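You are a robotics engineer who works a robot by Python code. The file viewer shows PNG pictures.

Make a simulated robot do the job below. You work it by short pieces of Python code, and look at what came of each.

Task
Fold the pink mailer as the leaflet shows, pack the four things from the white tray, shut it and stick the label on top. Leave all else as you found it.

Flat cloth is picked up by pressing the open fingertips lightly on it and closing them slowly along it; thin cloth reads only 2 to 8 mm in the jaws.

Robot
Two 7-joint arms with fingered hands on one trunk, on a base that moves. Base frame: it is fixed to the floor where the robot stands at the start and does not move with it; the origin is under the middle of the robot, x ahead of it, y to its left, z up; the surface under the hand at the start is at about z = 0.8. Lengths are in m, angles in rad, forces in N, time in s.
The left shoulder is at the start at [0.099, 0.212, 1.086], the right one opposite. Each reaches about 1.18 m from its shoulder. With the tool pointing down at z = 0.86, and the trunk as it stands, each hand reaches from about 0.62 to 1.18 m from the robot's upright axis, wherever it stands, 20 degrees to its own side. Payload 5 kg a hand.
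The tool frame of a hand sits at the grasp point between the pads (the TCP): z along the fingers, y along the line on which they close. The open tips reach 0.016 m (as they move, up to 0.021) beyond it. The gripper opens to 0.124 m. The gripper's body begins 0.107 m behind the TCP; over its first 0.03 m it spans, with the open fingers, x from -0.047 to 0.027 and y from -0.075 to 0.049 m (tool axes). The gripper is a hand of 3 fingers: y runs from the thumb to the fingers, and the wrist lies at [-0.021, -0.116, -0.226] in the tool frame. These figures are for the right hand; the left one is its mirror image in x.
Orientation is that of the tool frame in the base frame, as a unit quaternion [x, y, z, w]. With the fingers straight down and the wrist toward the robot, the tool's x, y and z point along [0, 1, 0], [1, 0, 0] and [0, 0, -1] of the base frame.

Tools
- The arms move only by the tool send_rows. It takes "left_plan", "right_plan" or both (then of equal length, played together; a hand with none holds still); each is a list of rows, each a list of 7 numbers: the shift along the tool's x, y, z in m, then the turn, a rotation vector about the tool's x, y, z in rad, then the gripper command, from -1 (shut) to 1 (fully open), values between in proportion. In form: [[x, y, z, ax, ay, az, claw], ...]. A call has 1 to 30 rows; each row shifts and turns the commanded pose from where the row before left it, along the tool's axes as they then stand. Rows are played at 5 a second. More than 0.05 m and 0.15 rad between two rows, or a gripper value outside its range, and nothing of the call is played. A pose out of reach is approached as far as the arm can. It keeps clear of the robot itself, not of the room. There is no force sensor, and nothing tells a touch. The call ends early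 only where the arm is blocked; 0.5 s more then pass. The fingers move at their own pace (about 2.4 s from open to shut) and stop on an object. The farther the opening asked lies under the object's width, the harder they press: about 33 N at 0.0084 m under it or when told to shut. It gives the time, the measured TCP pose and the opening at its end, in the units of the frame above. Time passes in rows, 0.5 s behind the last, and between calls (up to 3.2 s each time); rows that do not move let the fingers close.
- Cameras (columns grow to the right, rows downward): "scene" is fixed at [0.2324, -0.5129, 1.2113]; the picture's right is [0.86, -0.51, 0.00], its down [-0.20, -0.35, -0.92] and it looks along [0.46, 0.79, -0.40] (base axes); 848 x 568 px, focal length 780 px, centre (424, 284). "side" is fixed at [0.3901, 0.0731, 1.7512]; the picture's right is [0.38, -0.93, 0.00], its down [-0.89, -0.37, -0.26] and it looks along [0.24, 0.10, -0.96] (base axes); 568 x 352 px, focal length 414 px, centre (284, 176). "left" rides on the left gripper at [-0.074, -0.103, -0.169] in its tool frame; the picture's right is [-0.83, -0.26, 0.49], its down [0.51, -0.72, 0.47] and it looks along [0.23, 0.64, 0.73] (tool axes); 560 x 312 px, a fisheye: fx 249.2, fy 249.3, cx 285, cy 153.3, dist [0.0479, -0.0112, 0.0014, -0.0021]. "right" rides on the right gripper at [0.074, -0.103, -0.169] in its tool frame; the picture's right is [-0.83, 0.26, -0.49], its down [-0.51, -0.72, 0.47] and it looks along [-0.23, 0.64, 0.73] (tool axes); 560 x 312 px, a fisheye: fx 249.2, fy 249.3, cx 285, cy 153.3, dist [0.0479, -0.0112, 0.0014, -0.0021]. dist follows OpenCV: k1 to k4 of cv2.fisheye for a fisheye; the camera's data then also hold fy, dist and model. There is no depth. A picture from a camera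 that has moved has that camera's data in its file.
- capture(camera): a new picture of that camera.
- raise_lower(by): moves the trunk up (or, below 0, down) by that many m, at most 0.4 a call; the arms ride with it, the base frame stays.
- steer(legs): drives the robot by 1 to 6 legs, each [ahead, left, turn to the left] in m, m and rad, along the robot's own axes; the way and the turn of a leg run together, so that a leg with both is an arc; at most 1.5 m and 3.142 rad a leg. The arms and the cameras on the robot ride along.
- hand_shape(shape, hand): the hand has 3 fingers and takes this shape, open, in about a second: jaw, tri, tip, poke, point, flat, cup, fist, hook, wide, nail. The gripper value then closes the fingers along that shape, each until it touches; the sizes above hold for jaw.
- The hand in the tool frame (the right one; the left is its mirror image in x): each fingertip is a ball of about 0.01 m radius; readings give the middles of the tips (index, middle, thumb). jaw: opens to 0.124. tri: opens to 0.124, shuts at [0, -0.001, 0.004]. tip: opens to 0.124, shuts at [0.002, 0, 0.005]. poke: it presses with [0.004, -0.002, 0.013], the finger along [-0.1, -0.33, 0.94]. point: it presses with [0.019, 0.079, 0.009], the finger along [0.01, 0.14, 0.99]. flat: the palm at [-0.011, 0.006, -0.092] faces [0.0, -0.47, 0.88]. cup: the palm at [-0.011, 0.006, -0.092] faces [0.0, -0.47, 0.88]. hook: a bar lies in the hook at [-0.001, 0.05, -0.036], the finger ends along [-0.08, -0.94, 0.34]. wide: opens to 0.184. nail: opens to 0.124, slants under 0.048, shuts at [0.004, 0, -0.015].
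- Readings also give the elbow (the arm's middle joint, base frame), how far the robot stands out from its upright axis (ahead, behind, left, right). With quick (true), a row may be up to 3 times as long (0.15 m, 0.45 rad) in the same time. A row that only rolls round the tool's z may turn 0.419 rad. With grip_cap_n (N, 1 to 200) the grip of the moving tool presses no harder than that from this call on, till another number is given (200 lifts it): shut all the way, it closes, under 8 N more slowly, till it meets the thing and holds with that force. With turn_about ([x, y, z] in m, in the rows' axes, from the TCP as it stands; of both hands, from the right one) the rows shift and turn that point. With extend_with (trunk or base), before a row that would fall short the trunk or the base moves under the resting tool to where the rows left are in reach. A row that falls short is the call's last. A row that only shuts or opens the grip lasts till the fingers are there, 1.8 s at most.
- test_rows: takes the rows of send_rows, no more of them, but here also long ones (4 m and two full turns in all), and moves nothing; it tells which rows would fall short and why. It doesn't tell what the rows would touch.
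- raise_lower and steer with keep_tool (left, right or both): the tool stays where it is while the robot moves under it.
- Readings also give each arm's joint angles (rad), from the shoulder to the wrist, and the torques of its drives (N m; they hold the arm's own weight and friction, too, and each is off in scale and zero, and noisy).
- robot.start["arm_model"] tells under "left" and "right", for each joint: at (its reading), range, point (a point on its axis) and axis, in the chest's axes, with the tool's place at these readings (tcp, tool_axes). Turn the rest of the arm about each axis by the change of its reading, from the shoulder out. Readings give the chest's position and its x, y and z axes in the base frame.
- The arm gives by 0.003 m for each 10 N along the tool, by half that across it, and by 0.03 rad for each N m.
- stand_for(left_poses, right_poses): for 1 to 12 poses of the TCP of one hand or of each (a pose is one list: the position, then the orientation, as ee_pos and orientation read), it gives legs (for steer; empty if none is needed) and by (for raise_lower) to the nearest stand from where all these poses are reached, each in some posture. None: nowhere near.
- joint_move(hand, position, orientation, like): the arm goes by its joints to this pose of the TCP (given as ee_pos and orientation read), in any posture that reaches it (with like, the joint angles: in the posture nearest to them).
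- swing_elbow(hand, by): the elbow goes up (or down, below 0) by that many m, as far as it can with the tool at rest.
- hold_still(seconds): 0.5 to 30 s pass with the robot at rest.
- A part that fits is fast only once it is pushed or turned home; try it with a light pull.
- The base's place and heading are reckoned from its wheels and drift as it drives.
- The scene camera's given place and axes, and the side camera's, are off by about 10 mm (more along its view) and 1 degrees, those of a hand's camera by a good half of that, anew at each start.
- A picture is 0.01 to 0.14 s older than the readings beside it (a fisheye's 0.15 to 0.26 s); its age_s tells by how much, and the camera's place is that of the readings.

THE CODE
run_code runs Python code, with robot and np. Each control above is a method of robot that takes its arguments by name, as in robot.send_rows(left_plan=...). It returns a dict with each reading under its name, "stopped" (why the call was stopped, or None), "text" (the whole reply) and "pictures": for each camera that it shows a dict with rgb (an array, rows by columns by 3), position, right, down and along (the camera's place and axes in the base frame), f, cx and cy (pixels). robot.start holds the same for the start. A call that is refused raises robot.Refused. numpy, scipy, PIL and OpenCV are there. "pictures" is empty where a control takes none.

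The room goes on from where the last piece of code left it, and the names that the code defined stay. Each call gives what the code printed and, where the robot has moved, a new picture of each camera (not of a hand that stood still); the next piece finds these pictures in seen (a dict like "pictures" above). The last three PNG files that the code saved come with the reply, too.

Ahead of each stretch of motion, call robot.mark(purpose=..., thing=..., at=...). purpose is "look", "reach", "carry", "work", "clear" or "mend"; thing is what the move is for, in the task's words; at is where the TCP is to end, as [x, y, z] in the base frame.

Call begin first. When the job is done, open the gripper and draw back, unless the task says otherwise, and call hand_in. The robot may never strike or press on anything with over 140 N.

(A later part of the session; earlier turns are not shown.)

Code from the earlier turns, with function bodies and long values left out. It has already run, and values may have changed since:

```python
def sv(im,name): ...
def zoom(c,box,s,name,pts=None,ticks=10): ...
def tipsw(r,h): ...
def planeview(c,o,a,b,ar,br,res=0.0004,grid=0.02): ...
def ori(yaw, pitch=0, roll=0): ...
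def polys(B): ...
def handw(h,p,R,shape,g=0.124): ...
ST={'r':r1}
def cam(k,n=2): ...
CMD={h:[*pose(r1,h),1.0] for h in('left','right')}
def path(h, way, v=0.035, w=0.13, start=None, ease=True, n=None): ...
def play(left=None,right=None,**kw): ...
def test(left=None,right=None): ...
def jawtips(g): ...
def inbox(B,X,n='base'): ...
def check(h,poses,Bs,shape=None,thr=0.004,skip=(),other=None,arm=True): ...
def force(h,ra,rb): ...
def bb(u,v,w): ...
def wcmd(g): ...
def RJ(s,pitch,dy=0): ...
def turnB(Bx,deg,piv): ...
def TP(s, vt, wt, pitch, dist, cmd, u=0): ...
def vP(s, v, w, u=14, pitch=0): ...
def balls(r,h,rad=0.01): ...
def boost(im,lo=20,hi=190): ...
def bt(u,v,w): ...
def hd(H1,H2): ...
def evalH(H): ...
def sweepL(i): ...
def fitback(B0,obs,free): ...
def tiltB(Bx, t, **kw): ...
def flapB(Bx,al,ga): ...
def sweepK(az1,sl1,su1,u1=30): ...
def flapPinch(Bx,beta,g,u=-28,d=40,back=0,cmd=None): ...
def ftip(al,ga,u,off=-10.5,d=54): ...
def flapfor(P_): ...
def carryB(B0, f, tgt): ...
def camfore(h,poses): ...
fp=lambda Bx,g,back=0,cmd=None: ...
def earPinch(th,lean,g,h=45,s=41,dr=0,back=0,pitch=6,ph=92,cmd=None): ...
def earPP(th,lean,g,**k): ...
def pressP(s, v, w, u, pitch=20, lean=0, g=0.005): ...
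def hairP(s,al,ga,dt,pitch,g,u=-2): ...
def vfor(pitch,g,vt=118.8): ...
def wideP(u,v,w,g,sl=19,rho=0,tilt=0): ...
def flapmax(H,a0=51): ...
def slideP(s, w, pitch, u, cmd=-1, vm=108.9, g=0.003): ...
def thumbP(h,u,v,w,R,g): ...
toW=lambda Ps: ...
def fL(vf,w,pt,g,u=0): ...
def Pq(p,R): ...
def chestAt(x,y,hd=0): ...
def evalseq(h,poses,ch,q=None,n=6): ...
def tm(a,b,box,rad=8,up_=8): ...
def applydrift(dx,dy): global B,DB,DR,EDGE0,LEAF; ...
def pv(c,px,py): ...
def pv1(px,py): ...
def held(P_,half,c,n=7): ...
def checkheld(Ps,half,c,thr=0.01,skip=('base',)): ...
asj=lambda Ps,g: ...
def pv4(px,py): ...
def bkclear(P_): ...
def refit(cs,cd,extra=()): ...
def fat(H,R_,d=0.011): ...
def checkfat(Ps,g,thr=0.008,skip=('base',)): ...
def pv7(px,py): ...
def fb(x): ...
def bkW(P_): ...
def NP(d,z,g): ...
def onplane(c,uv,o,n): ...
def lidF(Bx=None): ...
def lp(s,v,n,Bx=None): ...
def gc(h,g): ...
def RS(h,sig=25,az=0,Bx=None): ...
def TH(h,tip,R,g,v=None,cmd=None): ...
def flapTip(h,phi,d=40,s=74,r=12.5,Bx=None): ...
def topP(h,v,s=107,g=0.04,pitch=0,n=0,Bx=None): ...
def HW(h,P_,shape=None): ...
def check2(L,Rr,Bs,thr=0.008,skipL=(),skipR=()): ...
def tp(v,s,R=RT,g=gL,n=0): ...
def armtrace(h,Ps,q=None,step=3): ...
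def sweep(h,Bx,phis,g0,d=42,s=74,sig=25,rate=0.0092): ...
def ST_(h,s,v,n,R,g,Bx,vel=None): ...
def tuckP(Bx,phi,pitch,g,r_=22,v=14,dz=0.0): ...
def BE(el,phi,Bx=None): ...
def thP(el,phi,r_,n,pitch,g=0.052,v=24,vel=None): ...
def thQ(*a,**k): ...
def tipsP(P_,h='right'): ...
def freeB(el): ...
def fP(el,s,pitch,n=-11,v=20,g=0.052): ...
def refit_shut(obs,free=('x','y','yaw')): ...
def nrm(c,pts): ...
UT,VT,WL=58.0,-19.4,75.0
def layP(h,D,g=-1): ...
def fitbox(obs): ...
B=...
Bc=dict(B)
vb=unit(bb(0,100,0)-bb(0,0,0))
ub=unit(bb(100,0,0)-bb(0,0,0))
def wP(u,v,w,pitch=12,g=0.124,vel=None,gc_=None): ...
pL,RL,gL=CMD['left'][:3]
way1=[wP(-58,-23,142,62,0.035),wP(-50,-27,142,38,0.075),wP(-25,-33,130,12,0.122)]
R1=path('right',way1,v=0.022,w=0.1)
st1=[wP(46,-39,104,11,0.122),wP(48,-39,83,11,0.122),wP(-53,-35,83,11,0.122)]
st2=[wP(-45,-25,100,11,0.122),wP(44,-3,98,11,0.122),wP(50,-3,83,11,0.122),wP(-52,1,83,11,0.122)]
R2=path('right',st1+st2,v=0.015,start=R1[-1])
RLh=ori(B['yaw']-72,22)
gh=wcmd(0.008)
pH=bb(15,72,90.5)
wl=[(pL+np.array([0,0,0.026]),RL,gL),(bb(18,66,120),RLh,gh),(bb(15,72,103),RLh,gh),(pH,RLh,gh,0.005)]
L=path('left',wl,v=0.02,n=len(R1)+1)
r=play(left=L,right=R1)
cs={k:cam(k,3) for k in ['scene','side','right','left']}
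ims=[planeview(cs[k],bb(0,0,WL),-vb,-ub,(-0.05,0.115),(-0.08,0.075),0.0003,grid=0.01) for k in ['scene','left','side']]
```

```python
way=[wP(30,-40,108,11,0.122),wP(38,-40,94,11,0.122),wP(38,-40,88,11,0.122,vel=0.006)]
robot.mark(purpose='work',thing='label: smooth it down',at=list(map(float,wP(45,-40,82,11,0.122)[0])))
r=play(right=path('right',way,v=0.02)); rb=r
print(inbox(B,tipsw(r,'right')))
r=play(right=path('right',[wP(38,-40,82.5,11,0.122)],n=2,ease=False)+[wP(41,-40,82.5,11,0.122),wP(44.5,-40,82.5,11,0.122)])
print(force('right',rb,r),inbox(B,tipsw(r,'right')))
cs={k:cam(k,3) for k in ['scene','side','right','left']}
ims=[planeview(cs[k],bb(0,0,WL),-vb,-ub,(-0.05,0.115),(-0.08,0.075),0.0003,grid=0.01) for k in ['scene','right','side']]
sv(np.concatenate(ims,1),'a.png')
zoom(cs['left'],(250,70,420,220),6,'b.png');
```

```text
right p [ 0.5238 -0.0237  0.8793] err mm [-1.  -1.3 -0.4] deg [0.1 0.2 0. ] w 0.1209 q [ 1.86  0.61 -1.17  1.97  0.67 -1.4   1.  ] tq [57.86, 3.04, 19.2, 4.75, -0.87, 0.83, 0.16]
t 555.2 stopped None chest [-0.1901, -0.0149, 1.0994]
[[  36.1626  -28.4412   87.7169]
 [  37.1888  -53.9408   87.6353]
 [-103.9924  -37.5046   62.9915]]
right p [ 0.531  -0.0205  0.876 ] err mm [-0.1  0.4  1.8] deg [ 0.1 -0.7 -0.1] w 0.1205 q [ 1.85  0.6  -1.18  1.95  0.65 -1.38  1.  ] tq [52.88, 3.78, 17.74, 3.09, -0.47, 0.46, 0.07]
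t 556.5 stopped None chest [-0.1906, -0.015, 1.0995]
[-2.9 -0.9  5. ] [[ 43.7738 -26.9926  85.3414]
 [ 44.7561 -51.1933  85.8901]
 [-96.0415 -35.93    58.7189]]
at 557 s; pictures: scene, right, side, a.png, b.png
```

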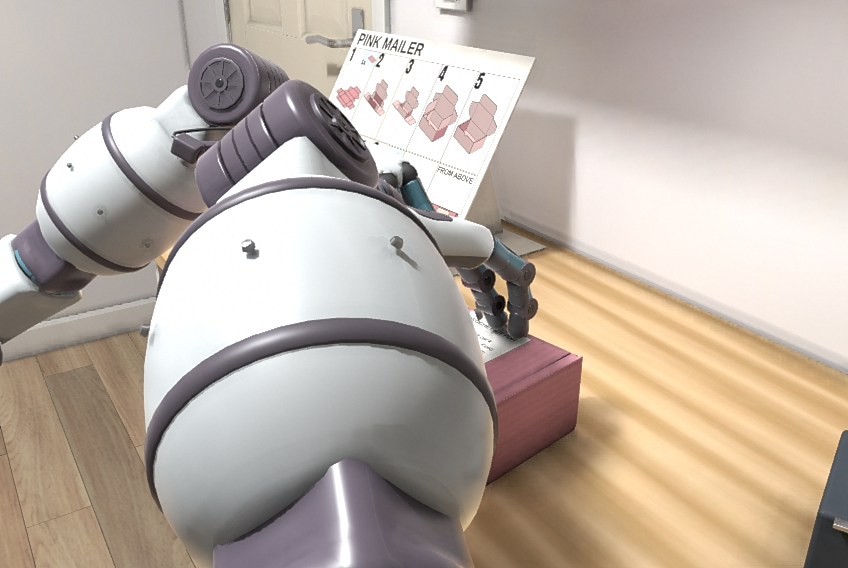

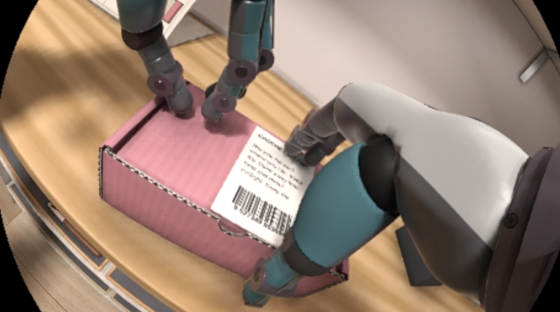

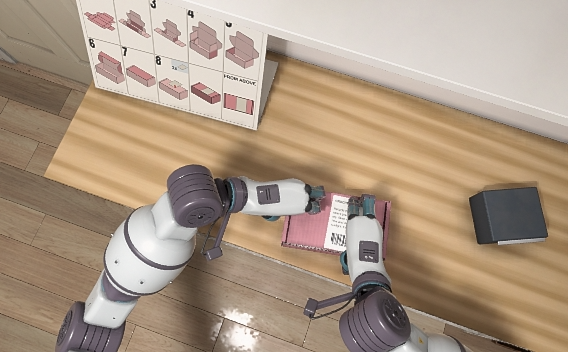

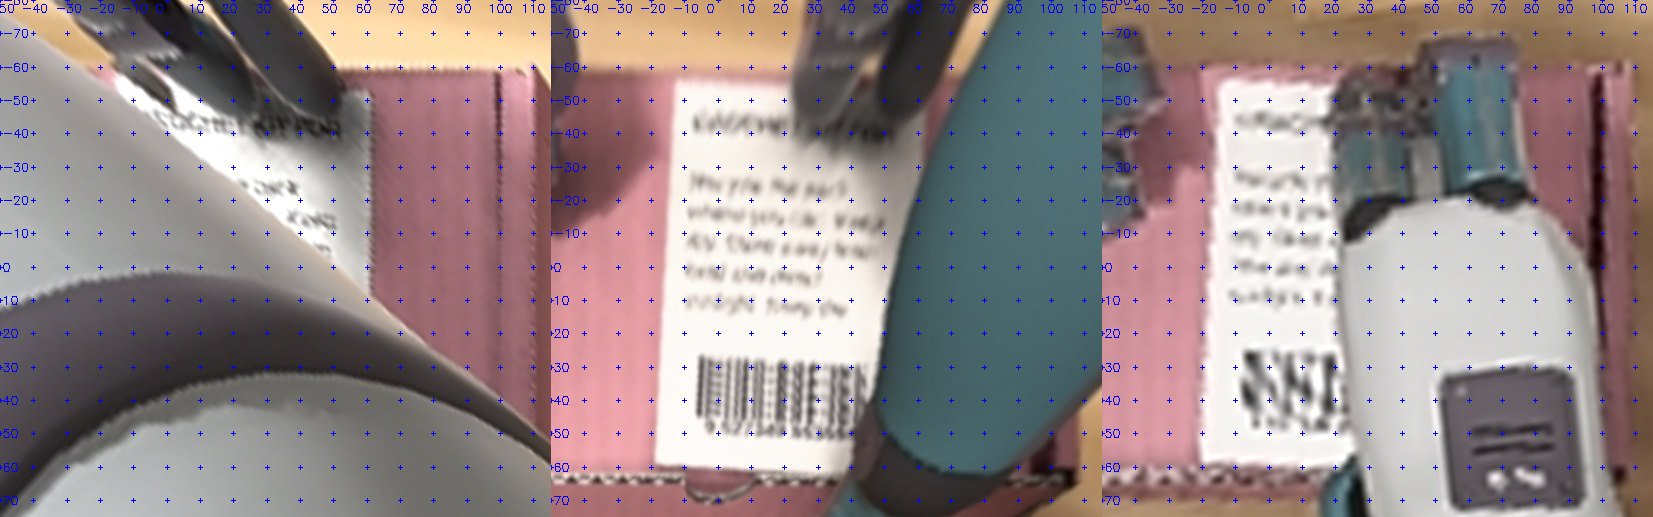

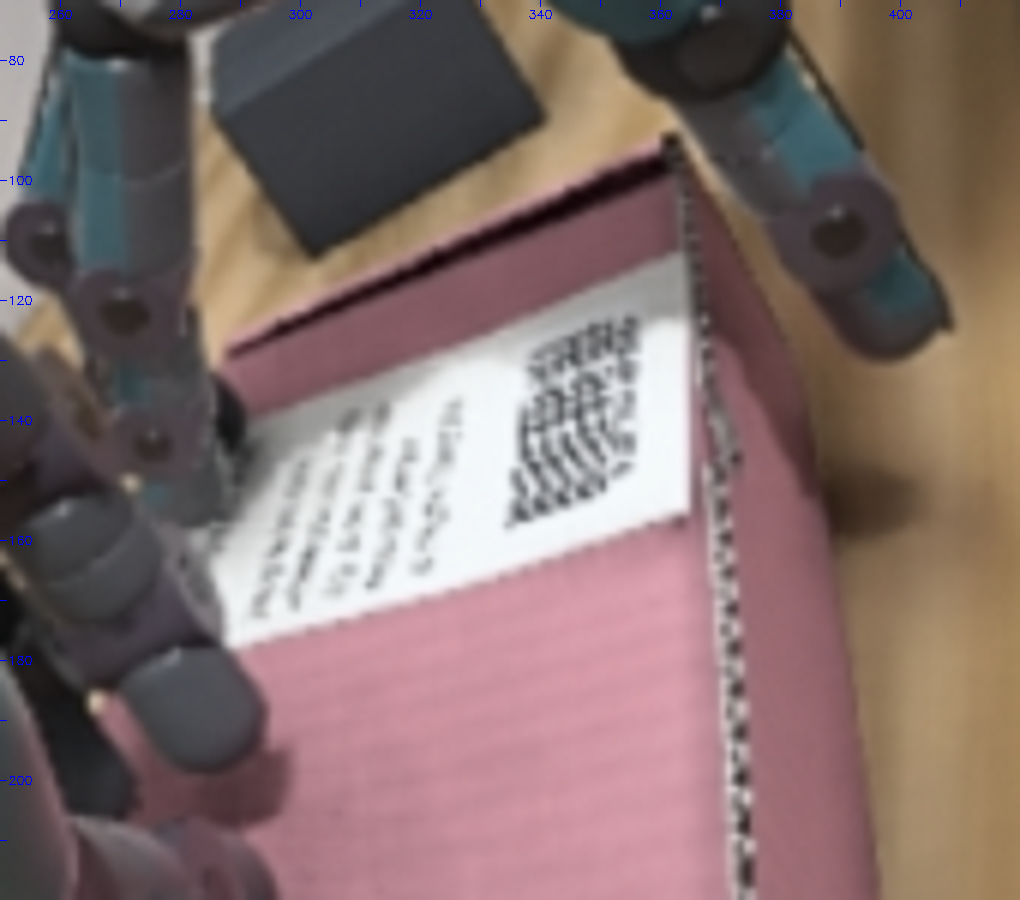

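```python
way=[wP(40,-40,81.7,11,0.122),wP(-52,-36,81.7,11,0.122)]
robot.mark(purpose='work',thing='label: smooth it down',at=list(map(float,way[-1][0])))
r=play(right=path('right',way,v=0.008))
print(force('right',rb,r),inbox(B,tipsw(r,'right')),inbox(B,tipsw(r,'left')))
cs={k:cam(k,3) for k in ['scene','side','right','left']}
ims=[planeview(cs[k],bb(0,0,WL),-vb,-ub,(-0.05,0.115),(-0.08,0.075),0.0003,grid=0.01) for k in ['scene','right','side']]
sv(np.concatenate(ims,1),'a.png')
zoom(cs['left'],(250,70,420,220),6,'b.png');
```

```text
right p [ 0.4359 -0.0388  0.8735] err mm [-0.2 -0.4  0.1] deg [ 0.1 -0.6 -0.1] w 0.1213 q [ 1.81  0.7  -1.17  2.21  0.63 -1.49  1.11] tq [46.7, 4.12, 15.48, 3.55, -0.08, 0.35, 0.16]
t 559.9 stopped None chest [-0.1904, -0.0148, 1.0996]
[-4.9 -2.2  9.2] [[ -53.0057  -23.7603   82.7691]
 [ -51.1914  -49.1624   82.2239]
 [-192.8524  -32.6785   56.3062]] [[ 9.2392 54.8097 93.917 ]
 [33.2118 62.5768 94.1277]
 [ 9.4691 82.877  85.3027]]
at 560 s; pictures: scene, right, side, a.png, b.png
```

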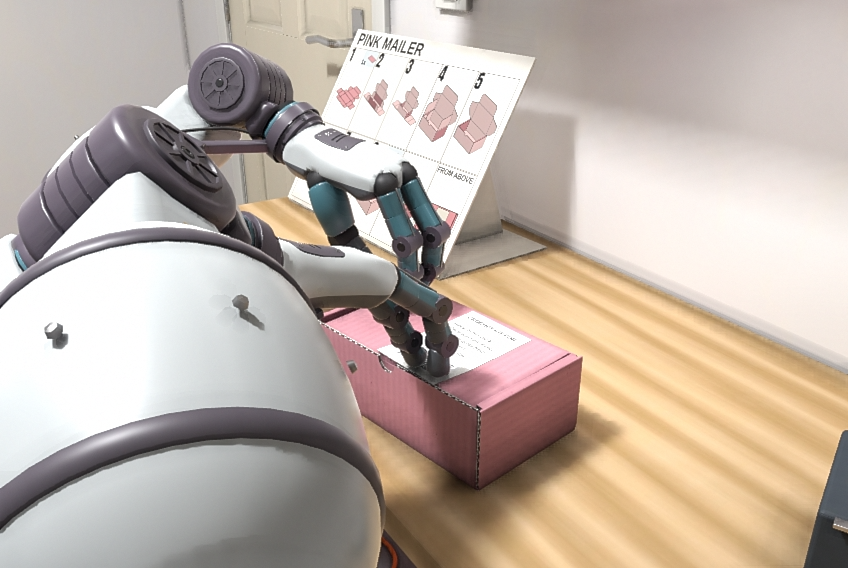

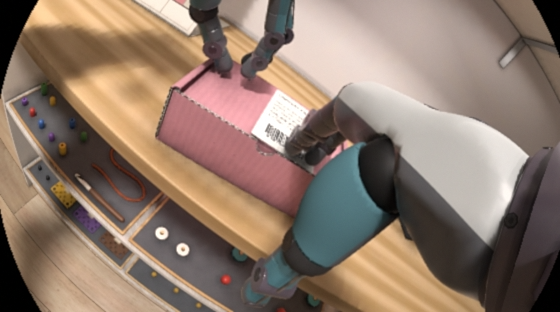

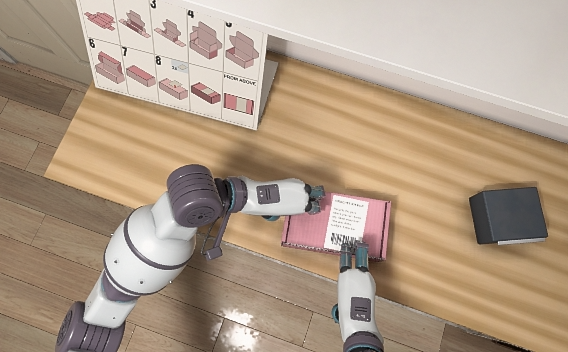

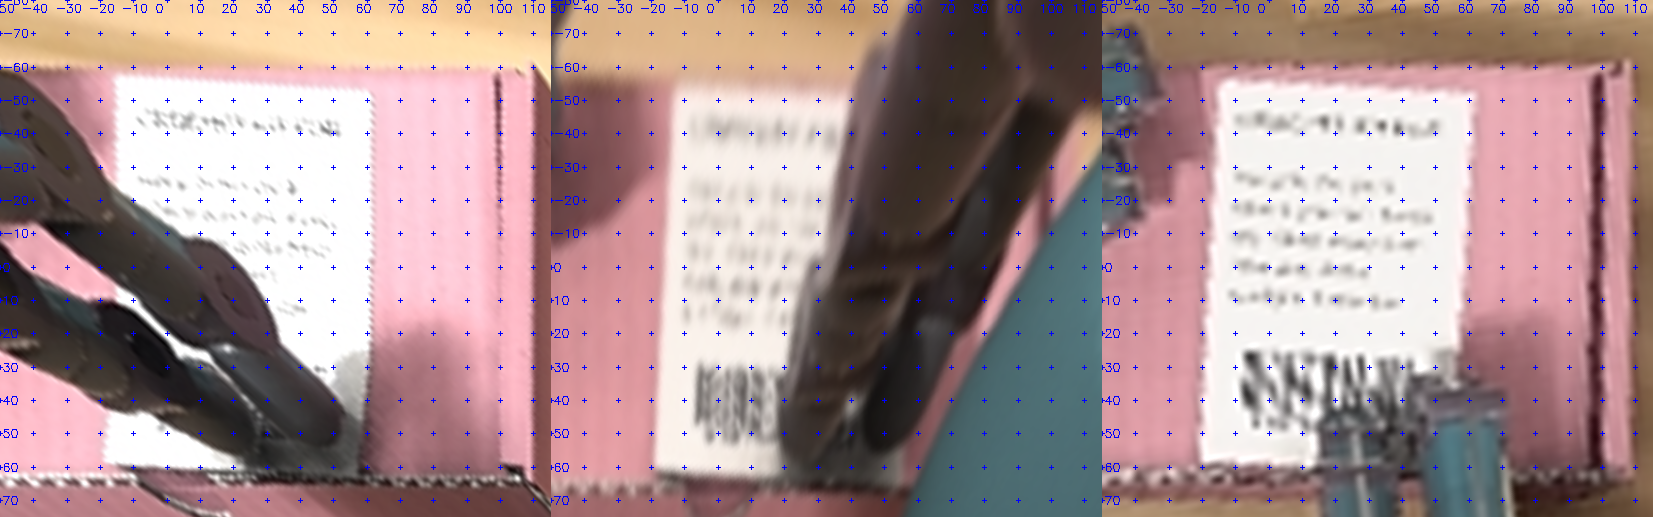

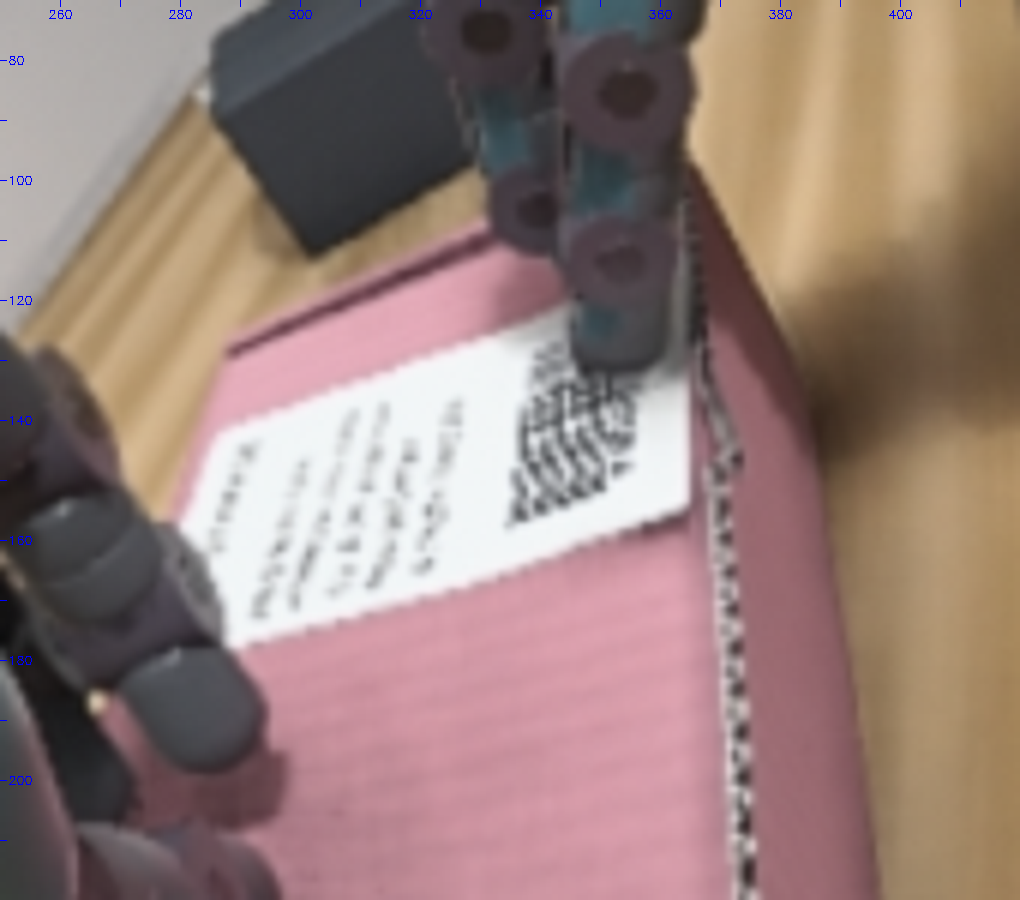

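```python
def wl_(u): return 81.7-3.3*(45-u)/97
way=[wP(-48,-33,94,11,0.122),wP(36,-6,98,11,0.122),wP(47,-3.5,90,11,0.122),wP(48,-3.5,wl_(48),11,0.122,vel=0.004)]
Ra=path('right',way,v=0.022)
way=[wP(-51,0.5,wl_(-51),11,0.122),wP(-51.5,-35.5,wl_(-51),11,0.122),wP(20,-38.5,wl_(20),11,0.122)]
Rb=path('right',way,v=0.008,start=Ra[-1])
print(len(Ra),len(Rb))
robot.mark(purpose='work',thing='label: smooth it down',at=list(map(float,way[-1][0])))
r=play(right=Ra+Rb[:14])
print(force('right',rb,r),inbox(B,tipsw(r,'right')))
cs={k:cam(k,2) for k in ['scene','side','left']}
ims=[planeview(cs[k],bb(0,0,WL),-vb,-ub,(-0.05,0.115),(-0.08,0.075),0.0003,grid=0.01) for k in ['scene','left','side']]
sv(np.concatenate(ims,1),'a.png')
```

```text
9 27
right p [ 0.4319 -0.01    0.8736] err mm [1.1 1.  3.5] deg [ 0.2 -1.   0.3] w 0.1209 q [ 1.82  0.64 -1.19  2.2   0.61 -1.52  1.14] tq [45.42, 4.71, 14.86, 2.59, -0.21, -0.17, 0.04]
t 565.0 stopped None chest [-0.1902, -0.0144, 1.0979]
[-6.1 -0.9 10.5] [[ -50.6471    5.6026   83.3619]
 [ -50.365   -17.3963   82.9858]
 [-190.2503   -4.1044   55.9092]]
at 565 s; pictures: scene, right, side, a.png
```

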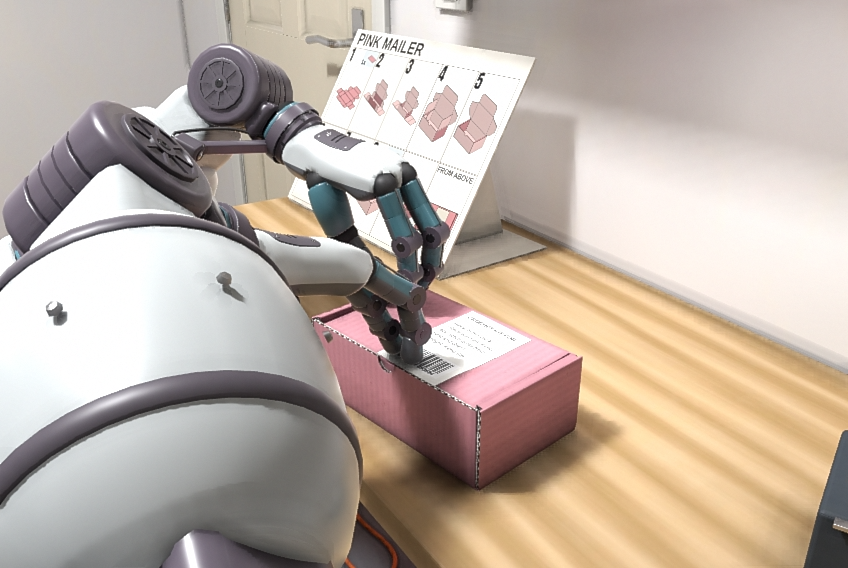

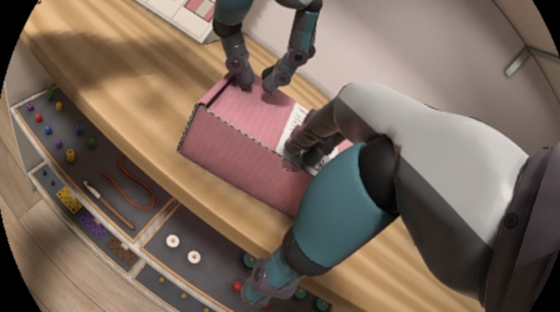

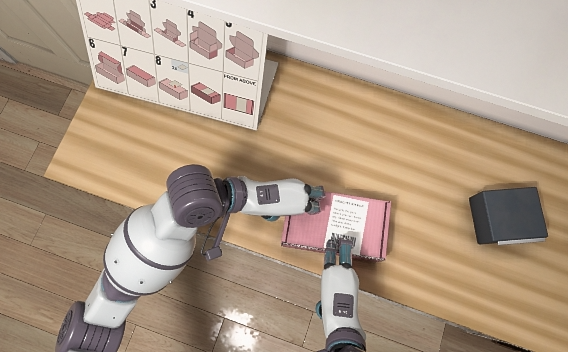

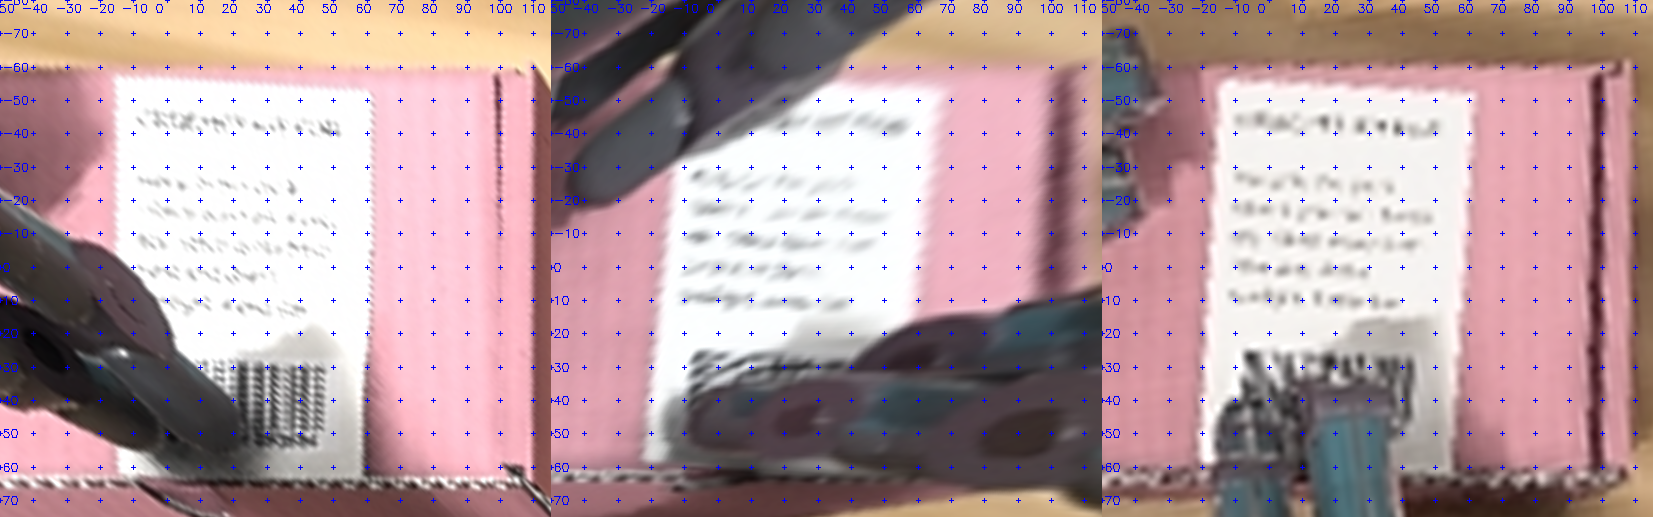

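```python
r=play(right=Rb[14:])
print(force('right',rb,r),inbox(B,tipsw(r,'right')))
way=[wP(18,-42,105,11,0.122),wP(0,-75,150,18,0.122)]
robot.mark(purpose='clear',thing='label',at=list(map(float,way[-1][0])))
pL,RL,gL=CMD['left'][:3]
wl=[(pL+np.array([0,0,0.025]),RL,gL),(pL+np.array([0,0,0.06])+vb*0.025,RL,wcmd(0.03))]
Rr=path('right',way,v=0.02); L=path('left',wl,v=0.02,n=len(Rr))
r=play(left=L,right=Rr)
cs={k:cam(k,4) for k in ['scene','side','left','right']}
zoom(cs['left'],(270,70,440,240),6,'a.png')
zoom(cs['right'],(120,110,330,270),5,'b.png')
zoom(cs['side'],(275,175,400,275),8,'c.png');
```

```text
right p [ 0.5074 -0.0261  0.8748] err mm [ 0.5 -1.2  2.3] deg [ 0.2 -0.9  0. ] w 0.121 q [ 1.84  0.63 -1.18  2.02  0.64 -1.4   1.03] tq [48.38, 3.71, 16.71, 2.25, -0.33, 0.18, 0.05]
t 568.1 stopped None chest [-0.1905, -0.0147, 1.0993]
[-5.5 -1.5  8.6] [[  19.4583  -27.1145   84.46  ]
 [  20.7109  -51.1148   83.4084]
 [-120.2213  -36.2624   57.2045]]
left p [0.5407 0.1179 0.9508] err mm [-0.6 -0.3 -0.5] deg [-0.1 -0.1  0. ] w 0.0282 q [ 1.45  0.55 -0.31  1.77  1.33 -1.38 -0.37] tq [35.44, 10.14, 15.08, 8.54, 0.53, 1.82, 0.01]
right p [ 0.4972 -0.0656  0.9315] err mm [ 0.1 -1.  -1.7] deg [ 0.  -0.1  0.1] w 0.1207 q [ 1.86  0.74 -1.12  2.13  0.64 -1.39  1.03] tq [51.44, 4.45, 19.72, 3.61, -0.79, 0.85, 0.04]
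t 570.2 stopped None chest [-0.189, -0.0128, 1.0995]
at 570 s; pictures: scene, right, left, side, a.png, b.png, c.png
```

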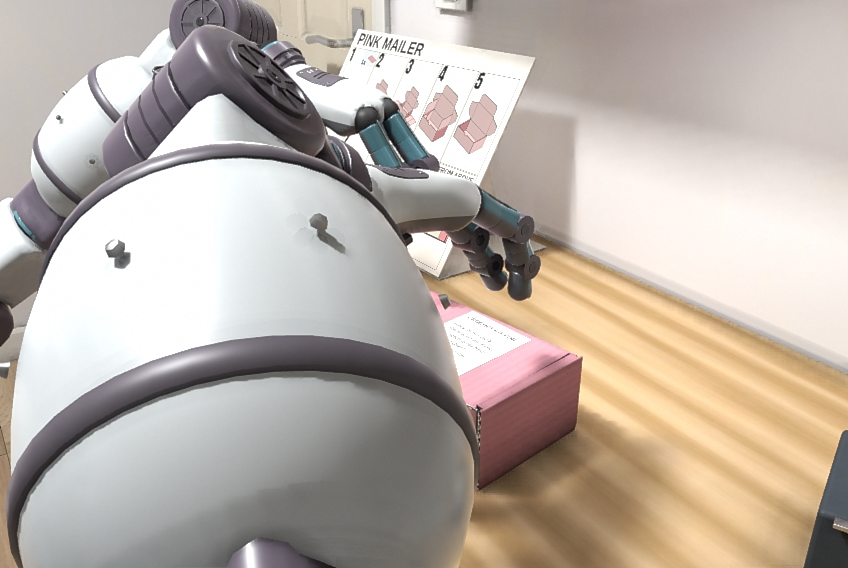

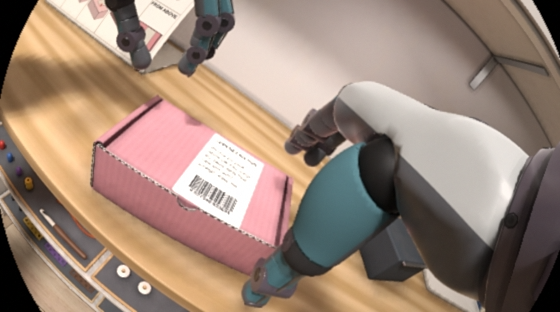

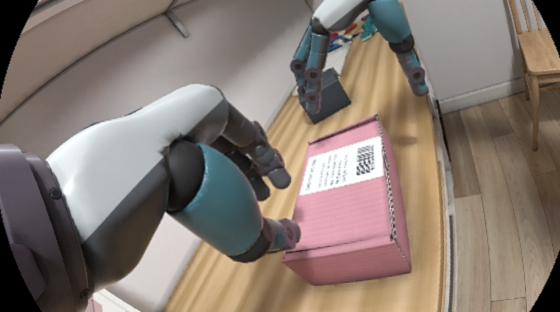

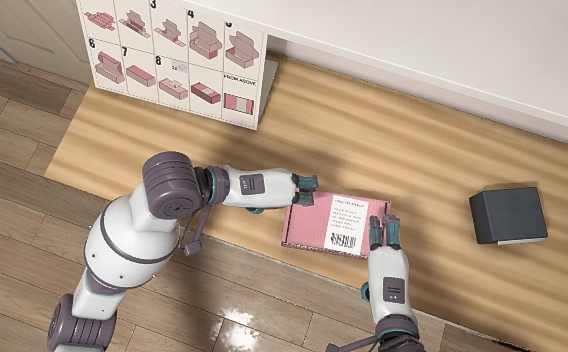

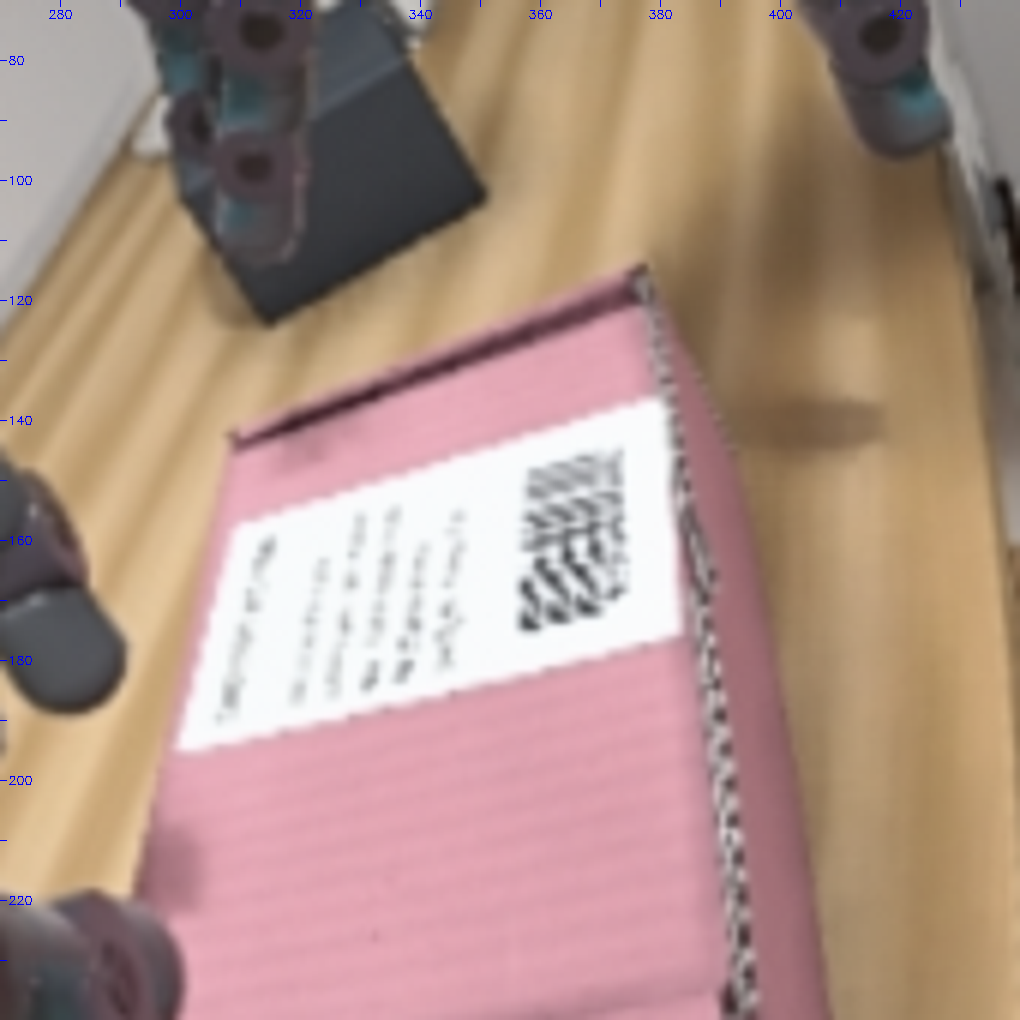

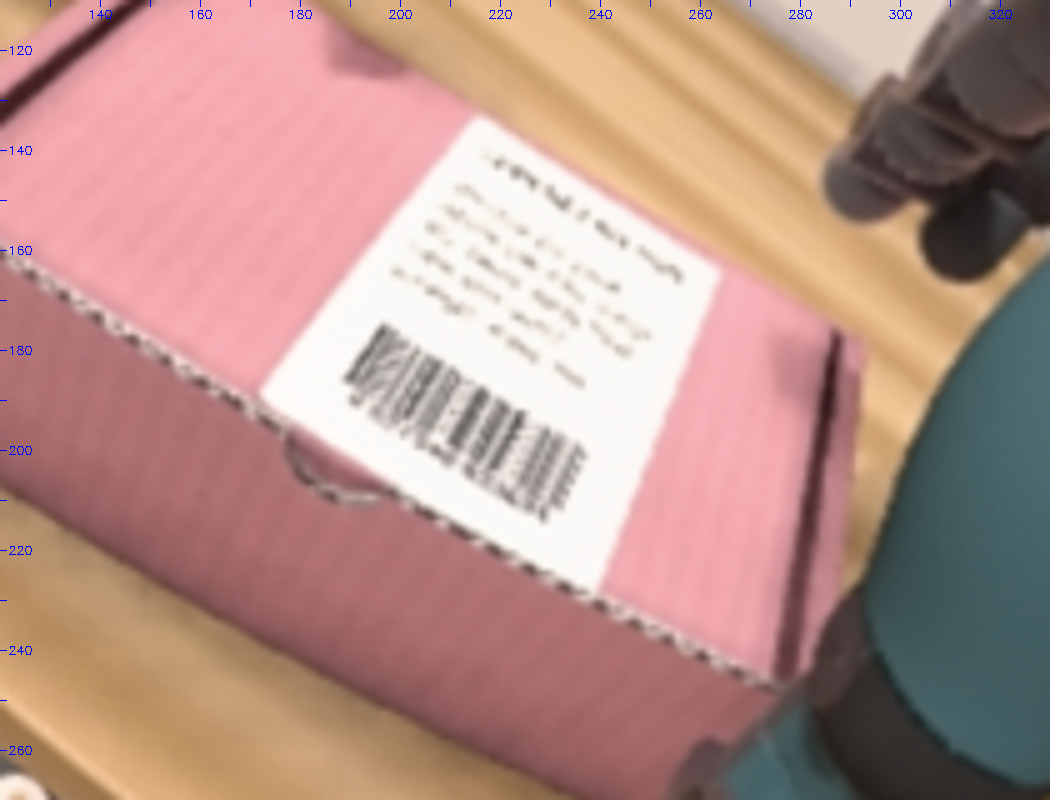

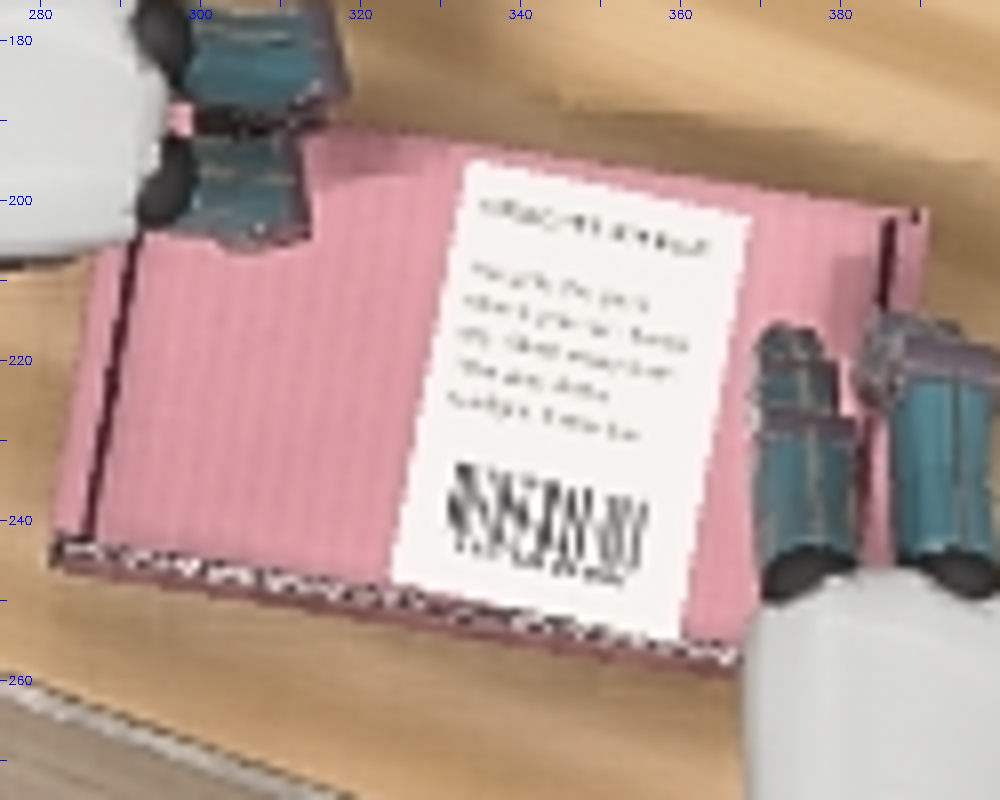

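```python
pL,RL,gL=CMD['left'][:3]; pR,RR_,gR=CMD['right'][:3]
wl=[(np.array([0.43,0.24,0.99]),ori(-20,40),wcmd(0.124))]
way=[(np.array([0.41,-0.22,0.975]),ori(5,48),1.0)]
Rr=path('right',way,v=0.025); L=path('left',wl,v=0.025,n=len(Rr)+1)
check('right',Rr,Bc,thr=0.025); print(min(camfore('right',Rr)),min(camfore('left',L))); armtrace('right',Rr,step=4); armtrace('left',L,step=4)
test(left=L,right=Rr)
robot.mark(purpose='clear',thing='pink mailer',at=list(map(float,way[-1][0])))
r=play(left=L,right=Rr,grip_cap_n=200)
r=robot.hold_still(seconds=2); print(r['left_grip_width'],r['right_grip_width']); ST['r']=r
cs={k:cam(k,4) for k in ['scene','side','left','right']}
zoom(cs['scene'],(300,270,600,500),3.5,'a.png')
sv(np.concatenate([np.concatenate([robot.start['pictures'][k]['rgb'][:312,:560],cs[k]['rgb'][:312,:560]],1) for k in ['side','right','left']],0).astype('uint8'),'b.png')
sv(np.concatenate([robot.start['pictures']['scene']['rgb'],cs['scene']['rgb']],1).astype('uint8'),'c.png')
```

```text
right 9 {'IK': [7, 8]}
   q range [ 1.59  0.76 -1.11  2.16 -0.01 -1.38  1.05] [ 1.85  1.22 -1.05  2.5   0.6  -1.13  1.39]
111 102
0 elbow [ 0.174 -0.535  0.977] wrist [ 0.314 -0.135  1.108] dcam 0.205 [ 1.85  0.76 -1.11  2.16  0.6  -1.38  1.05]
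4 elbow [ 0.084 -0.612  0.973] wrist [ 0.229 -0.206  1.075] dcam 0.212 [ 1.73  1.   -1.07  2.4   0.31 -1.28  1.19]
8 elbow [-0.009 -0.665  0.991] wrist [ 0.179 -0.267  1.04 ] dcam 0.233 [ 1.59  1.22 -1.05  2.5  -0.01 -1.13  1.39]
0 elbow [0.145 0.447 0.825] wrist [0.445 0.3   1.116] dcam 0.818 [ 1.42  0.57 -0.29  1.81  1.31 -1.35 -0.33]
4 elbow [0.065 0.488 0.786] wrist [0.33  0.33  1.105] dcam 0.818 [ 1.2   0.66 -0.11  2.11  1.09 -1.23 -0.06]
8 elbow [-0.005  0.488  0.744] wrist [0.228 0.34  1.09 ] dcam 0.818 [ 0.98  0.65  0.09  2.35  0.8  -1.21  0.19]
9 elbow [-0.012  0.486  0.739] wrist [0.218 0.34  1.088] dcam 0.818 [ 0.96  0.64  0.11  2.37  0.77 -1.21  0.21]
right hand would fall short: row 9 (row 9: joint 4 at its end (1 is at the shoulder); short by 0.011 m and 0.035 rad; the last pose is in reach with the trunk moved by 0.05 m; with extend_with the robot looks for a place from which the rows are in reach)
left fingertips at the last pose, as now bent (base frame): [[0.447, 0.224, 1.001], [0.455, 0.248, 1.001], [0.412, 0.246, 0.969]]
right fingertips at the last pose, as now bent (base frame): [[0.459, -0.207, 1.023], [0.462, -0.232, 1.024], [0.363, -0.224, 0.919]]
left p [0.4351 0.2337 0.9869] err mm [ 5.1 -6.3 -3.1] deg [ 0.2  0.5 -1.9] w 0.079 q [ 0.97  0.66  0.09  2.35  0.81 -1.19  0.2 ] tq [21.24, 19.65, 12.06, 6.73, -0.31, 2.09, 0.01]
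right p [ 0.4165 -0.2111  0.9715] err mm [ 6.5  8.9 -3.5] deg [-0.2  2.   0.7] w 0.1217 q [ 1.6   1.19 -1.04  2.51  0.04 -1.17  1.35] tq [33.66, 13.8, 16.96, 3.76, -1.07, 0.35, -0.06]
t 572.5 stopped None chest [-0.1888, -0.0127, 1.0994]
0.1194 0.1217
at 575 s; pictures: scene, right, left, side, a.png, b.png, c.png
```

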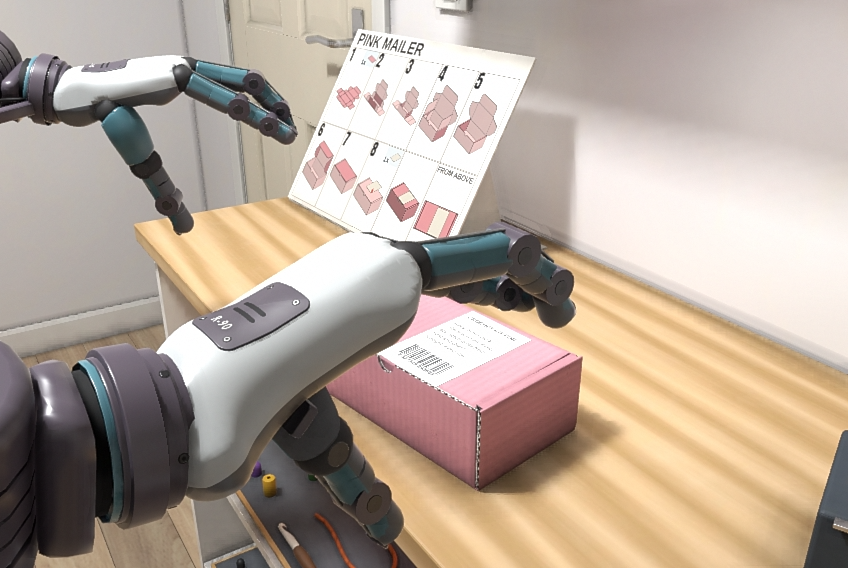

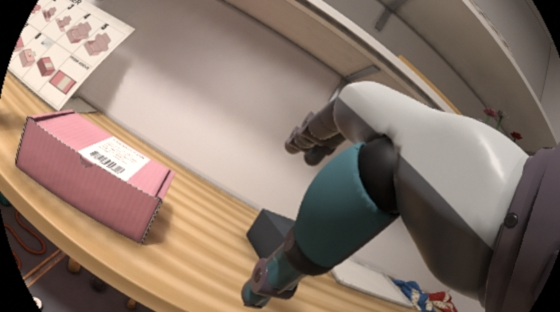

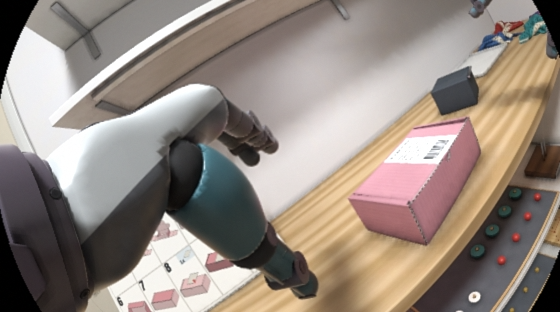

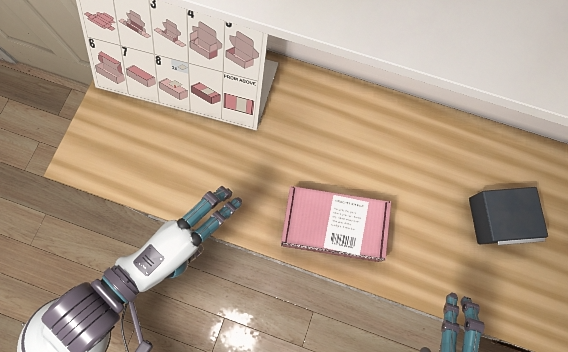

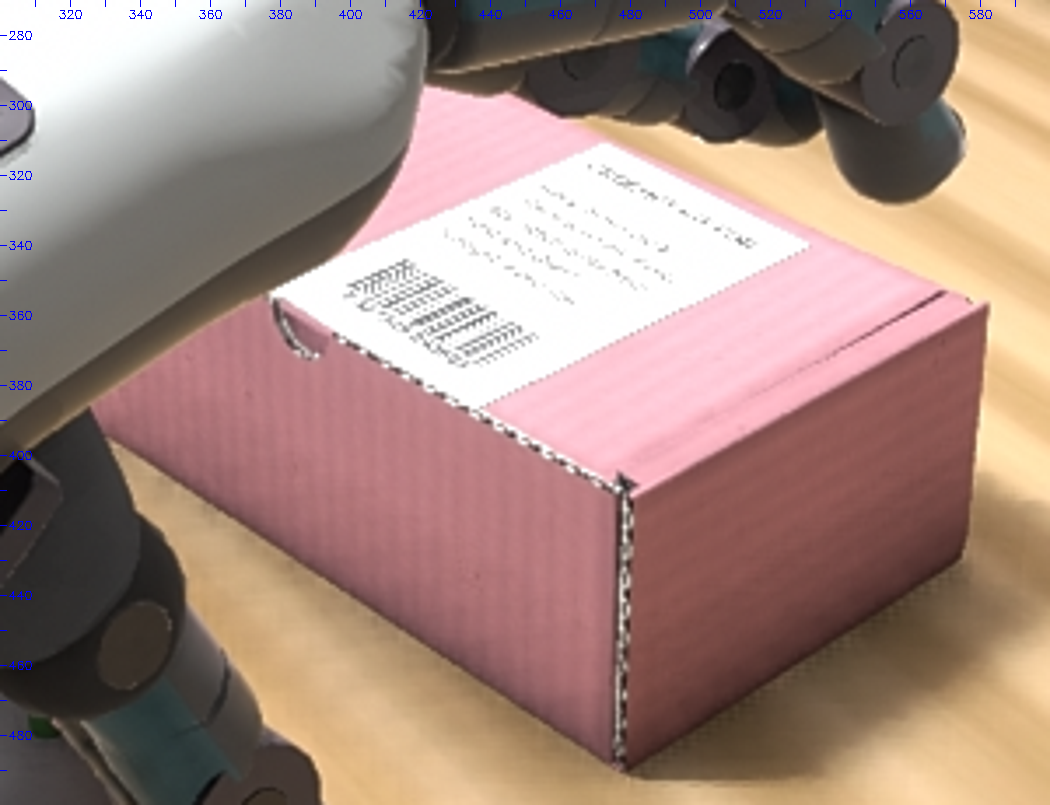

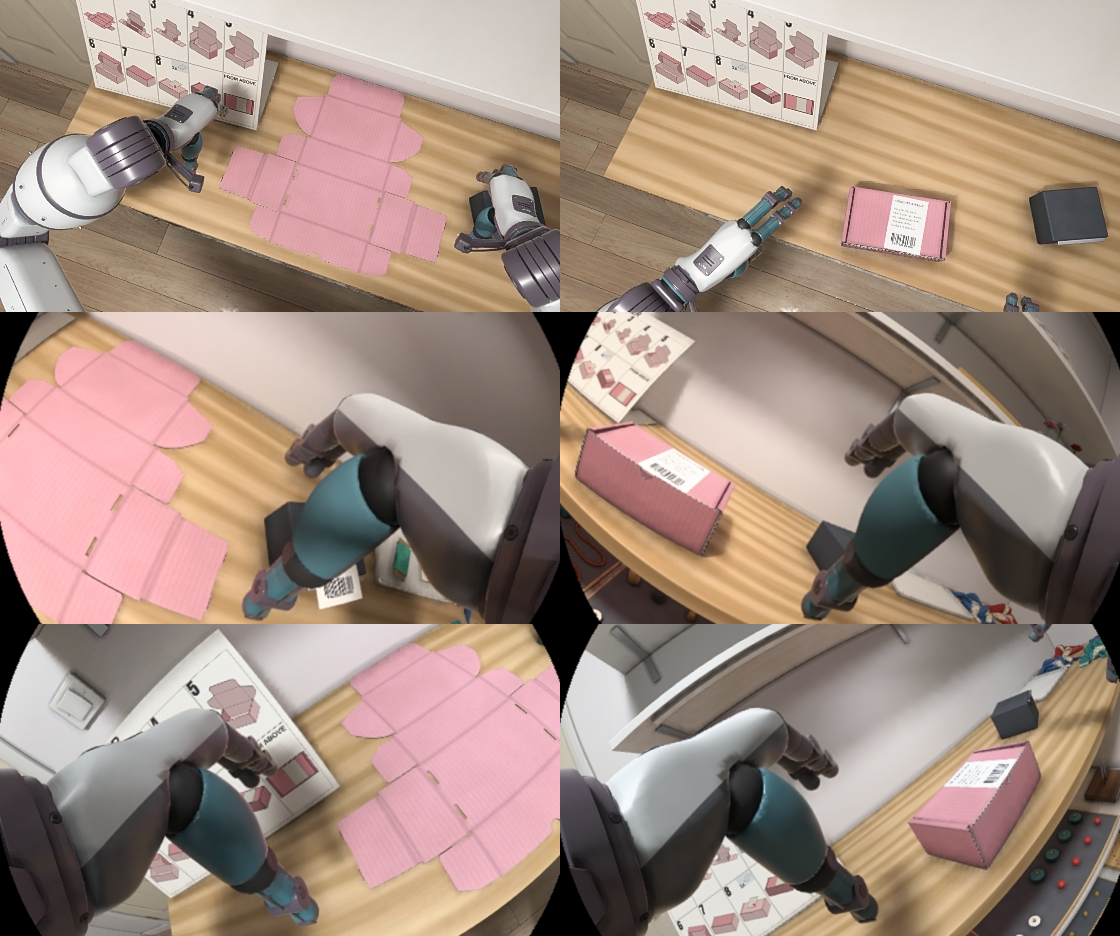

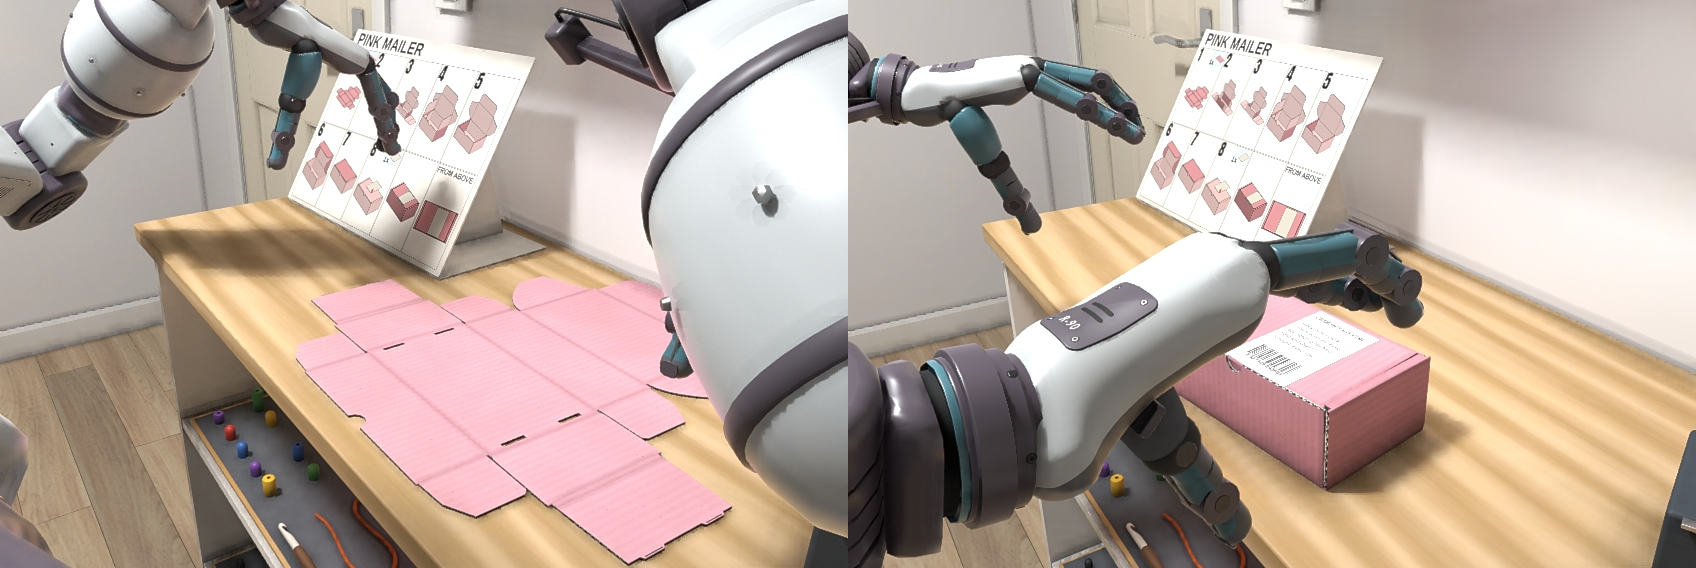

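Request:
hand_in()

```text
Handed in.
```

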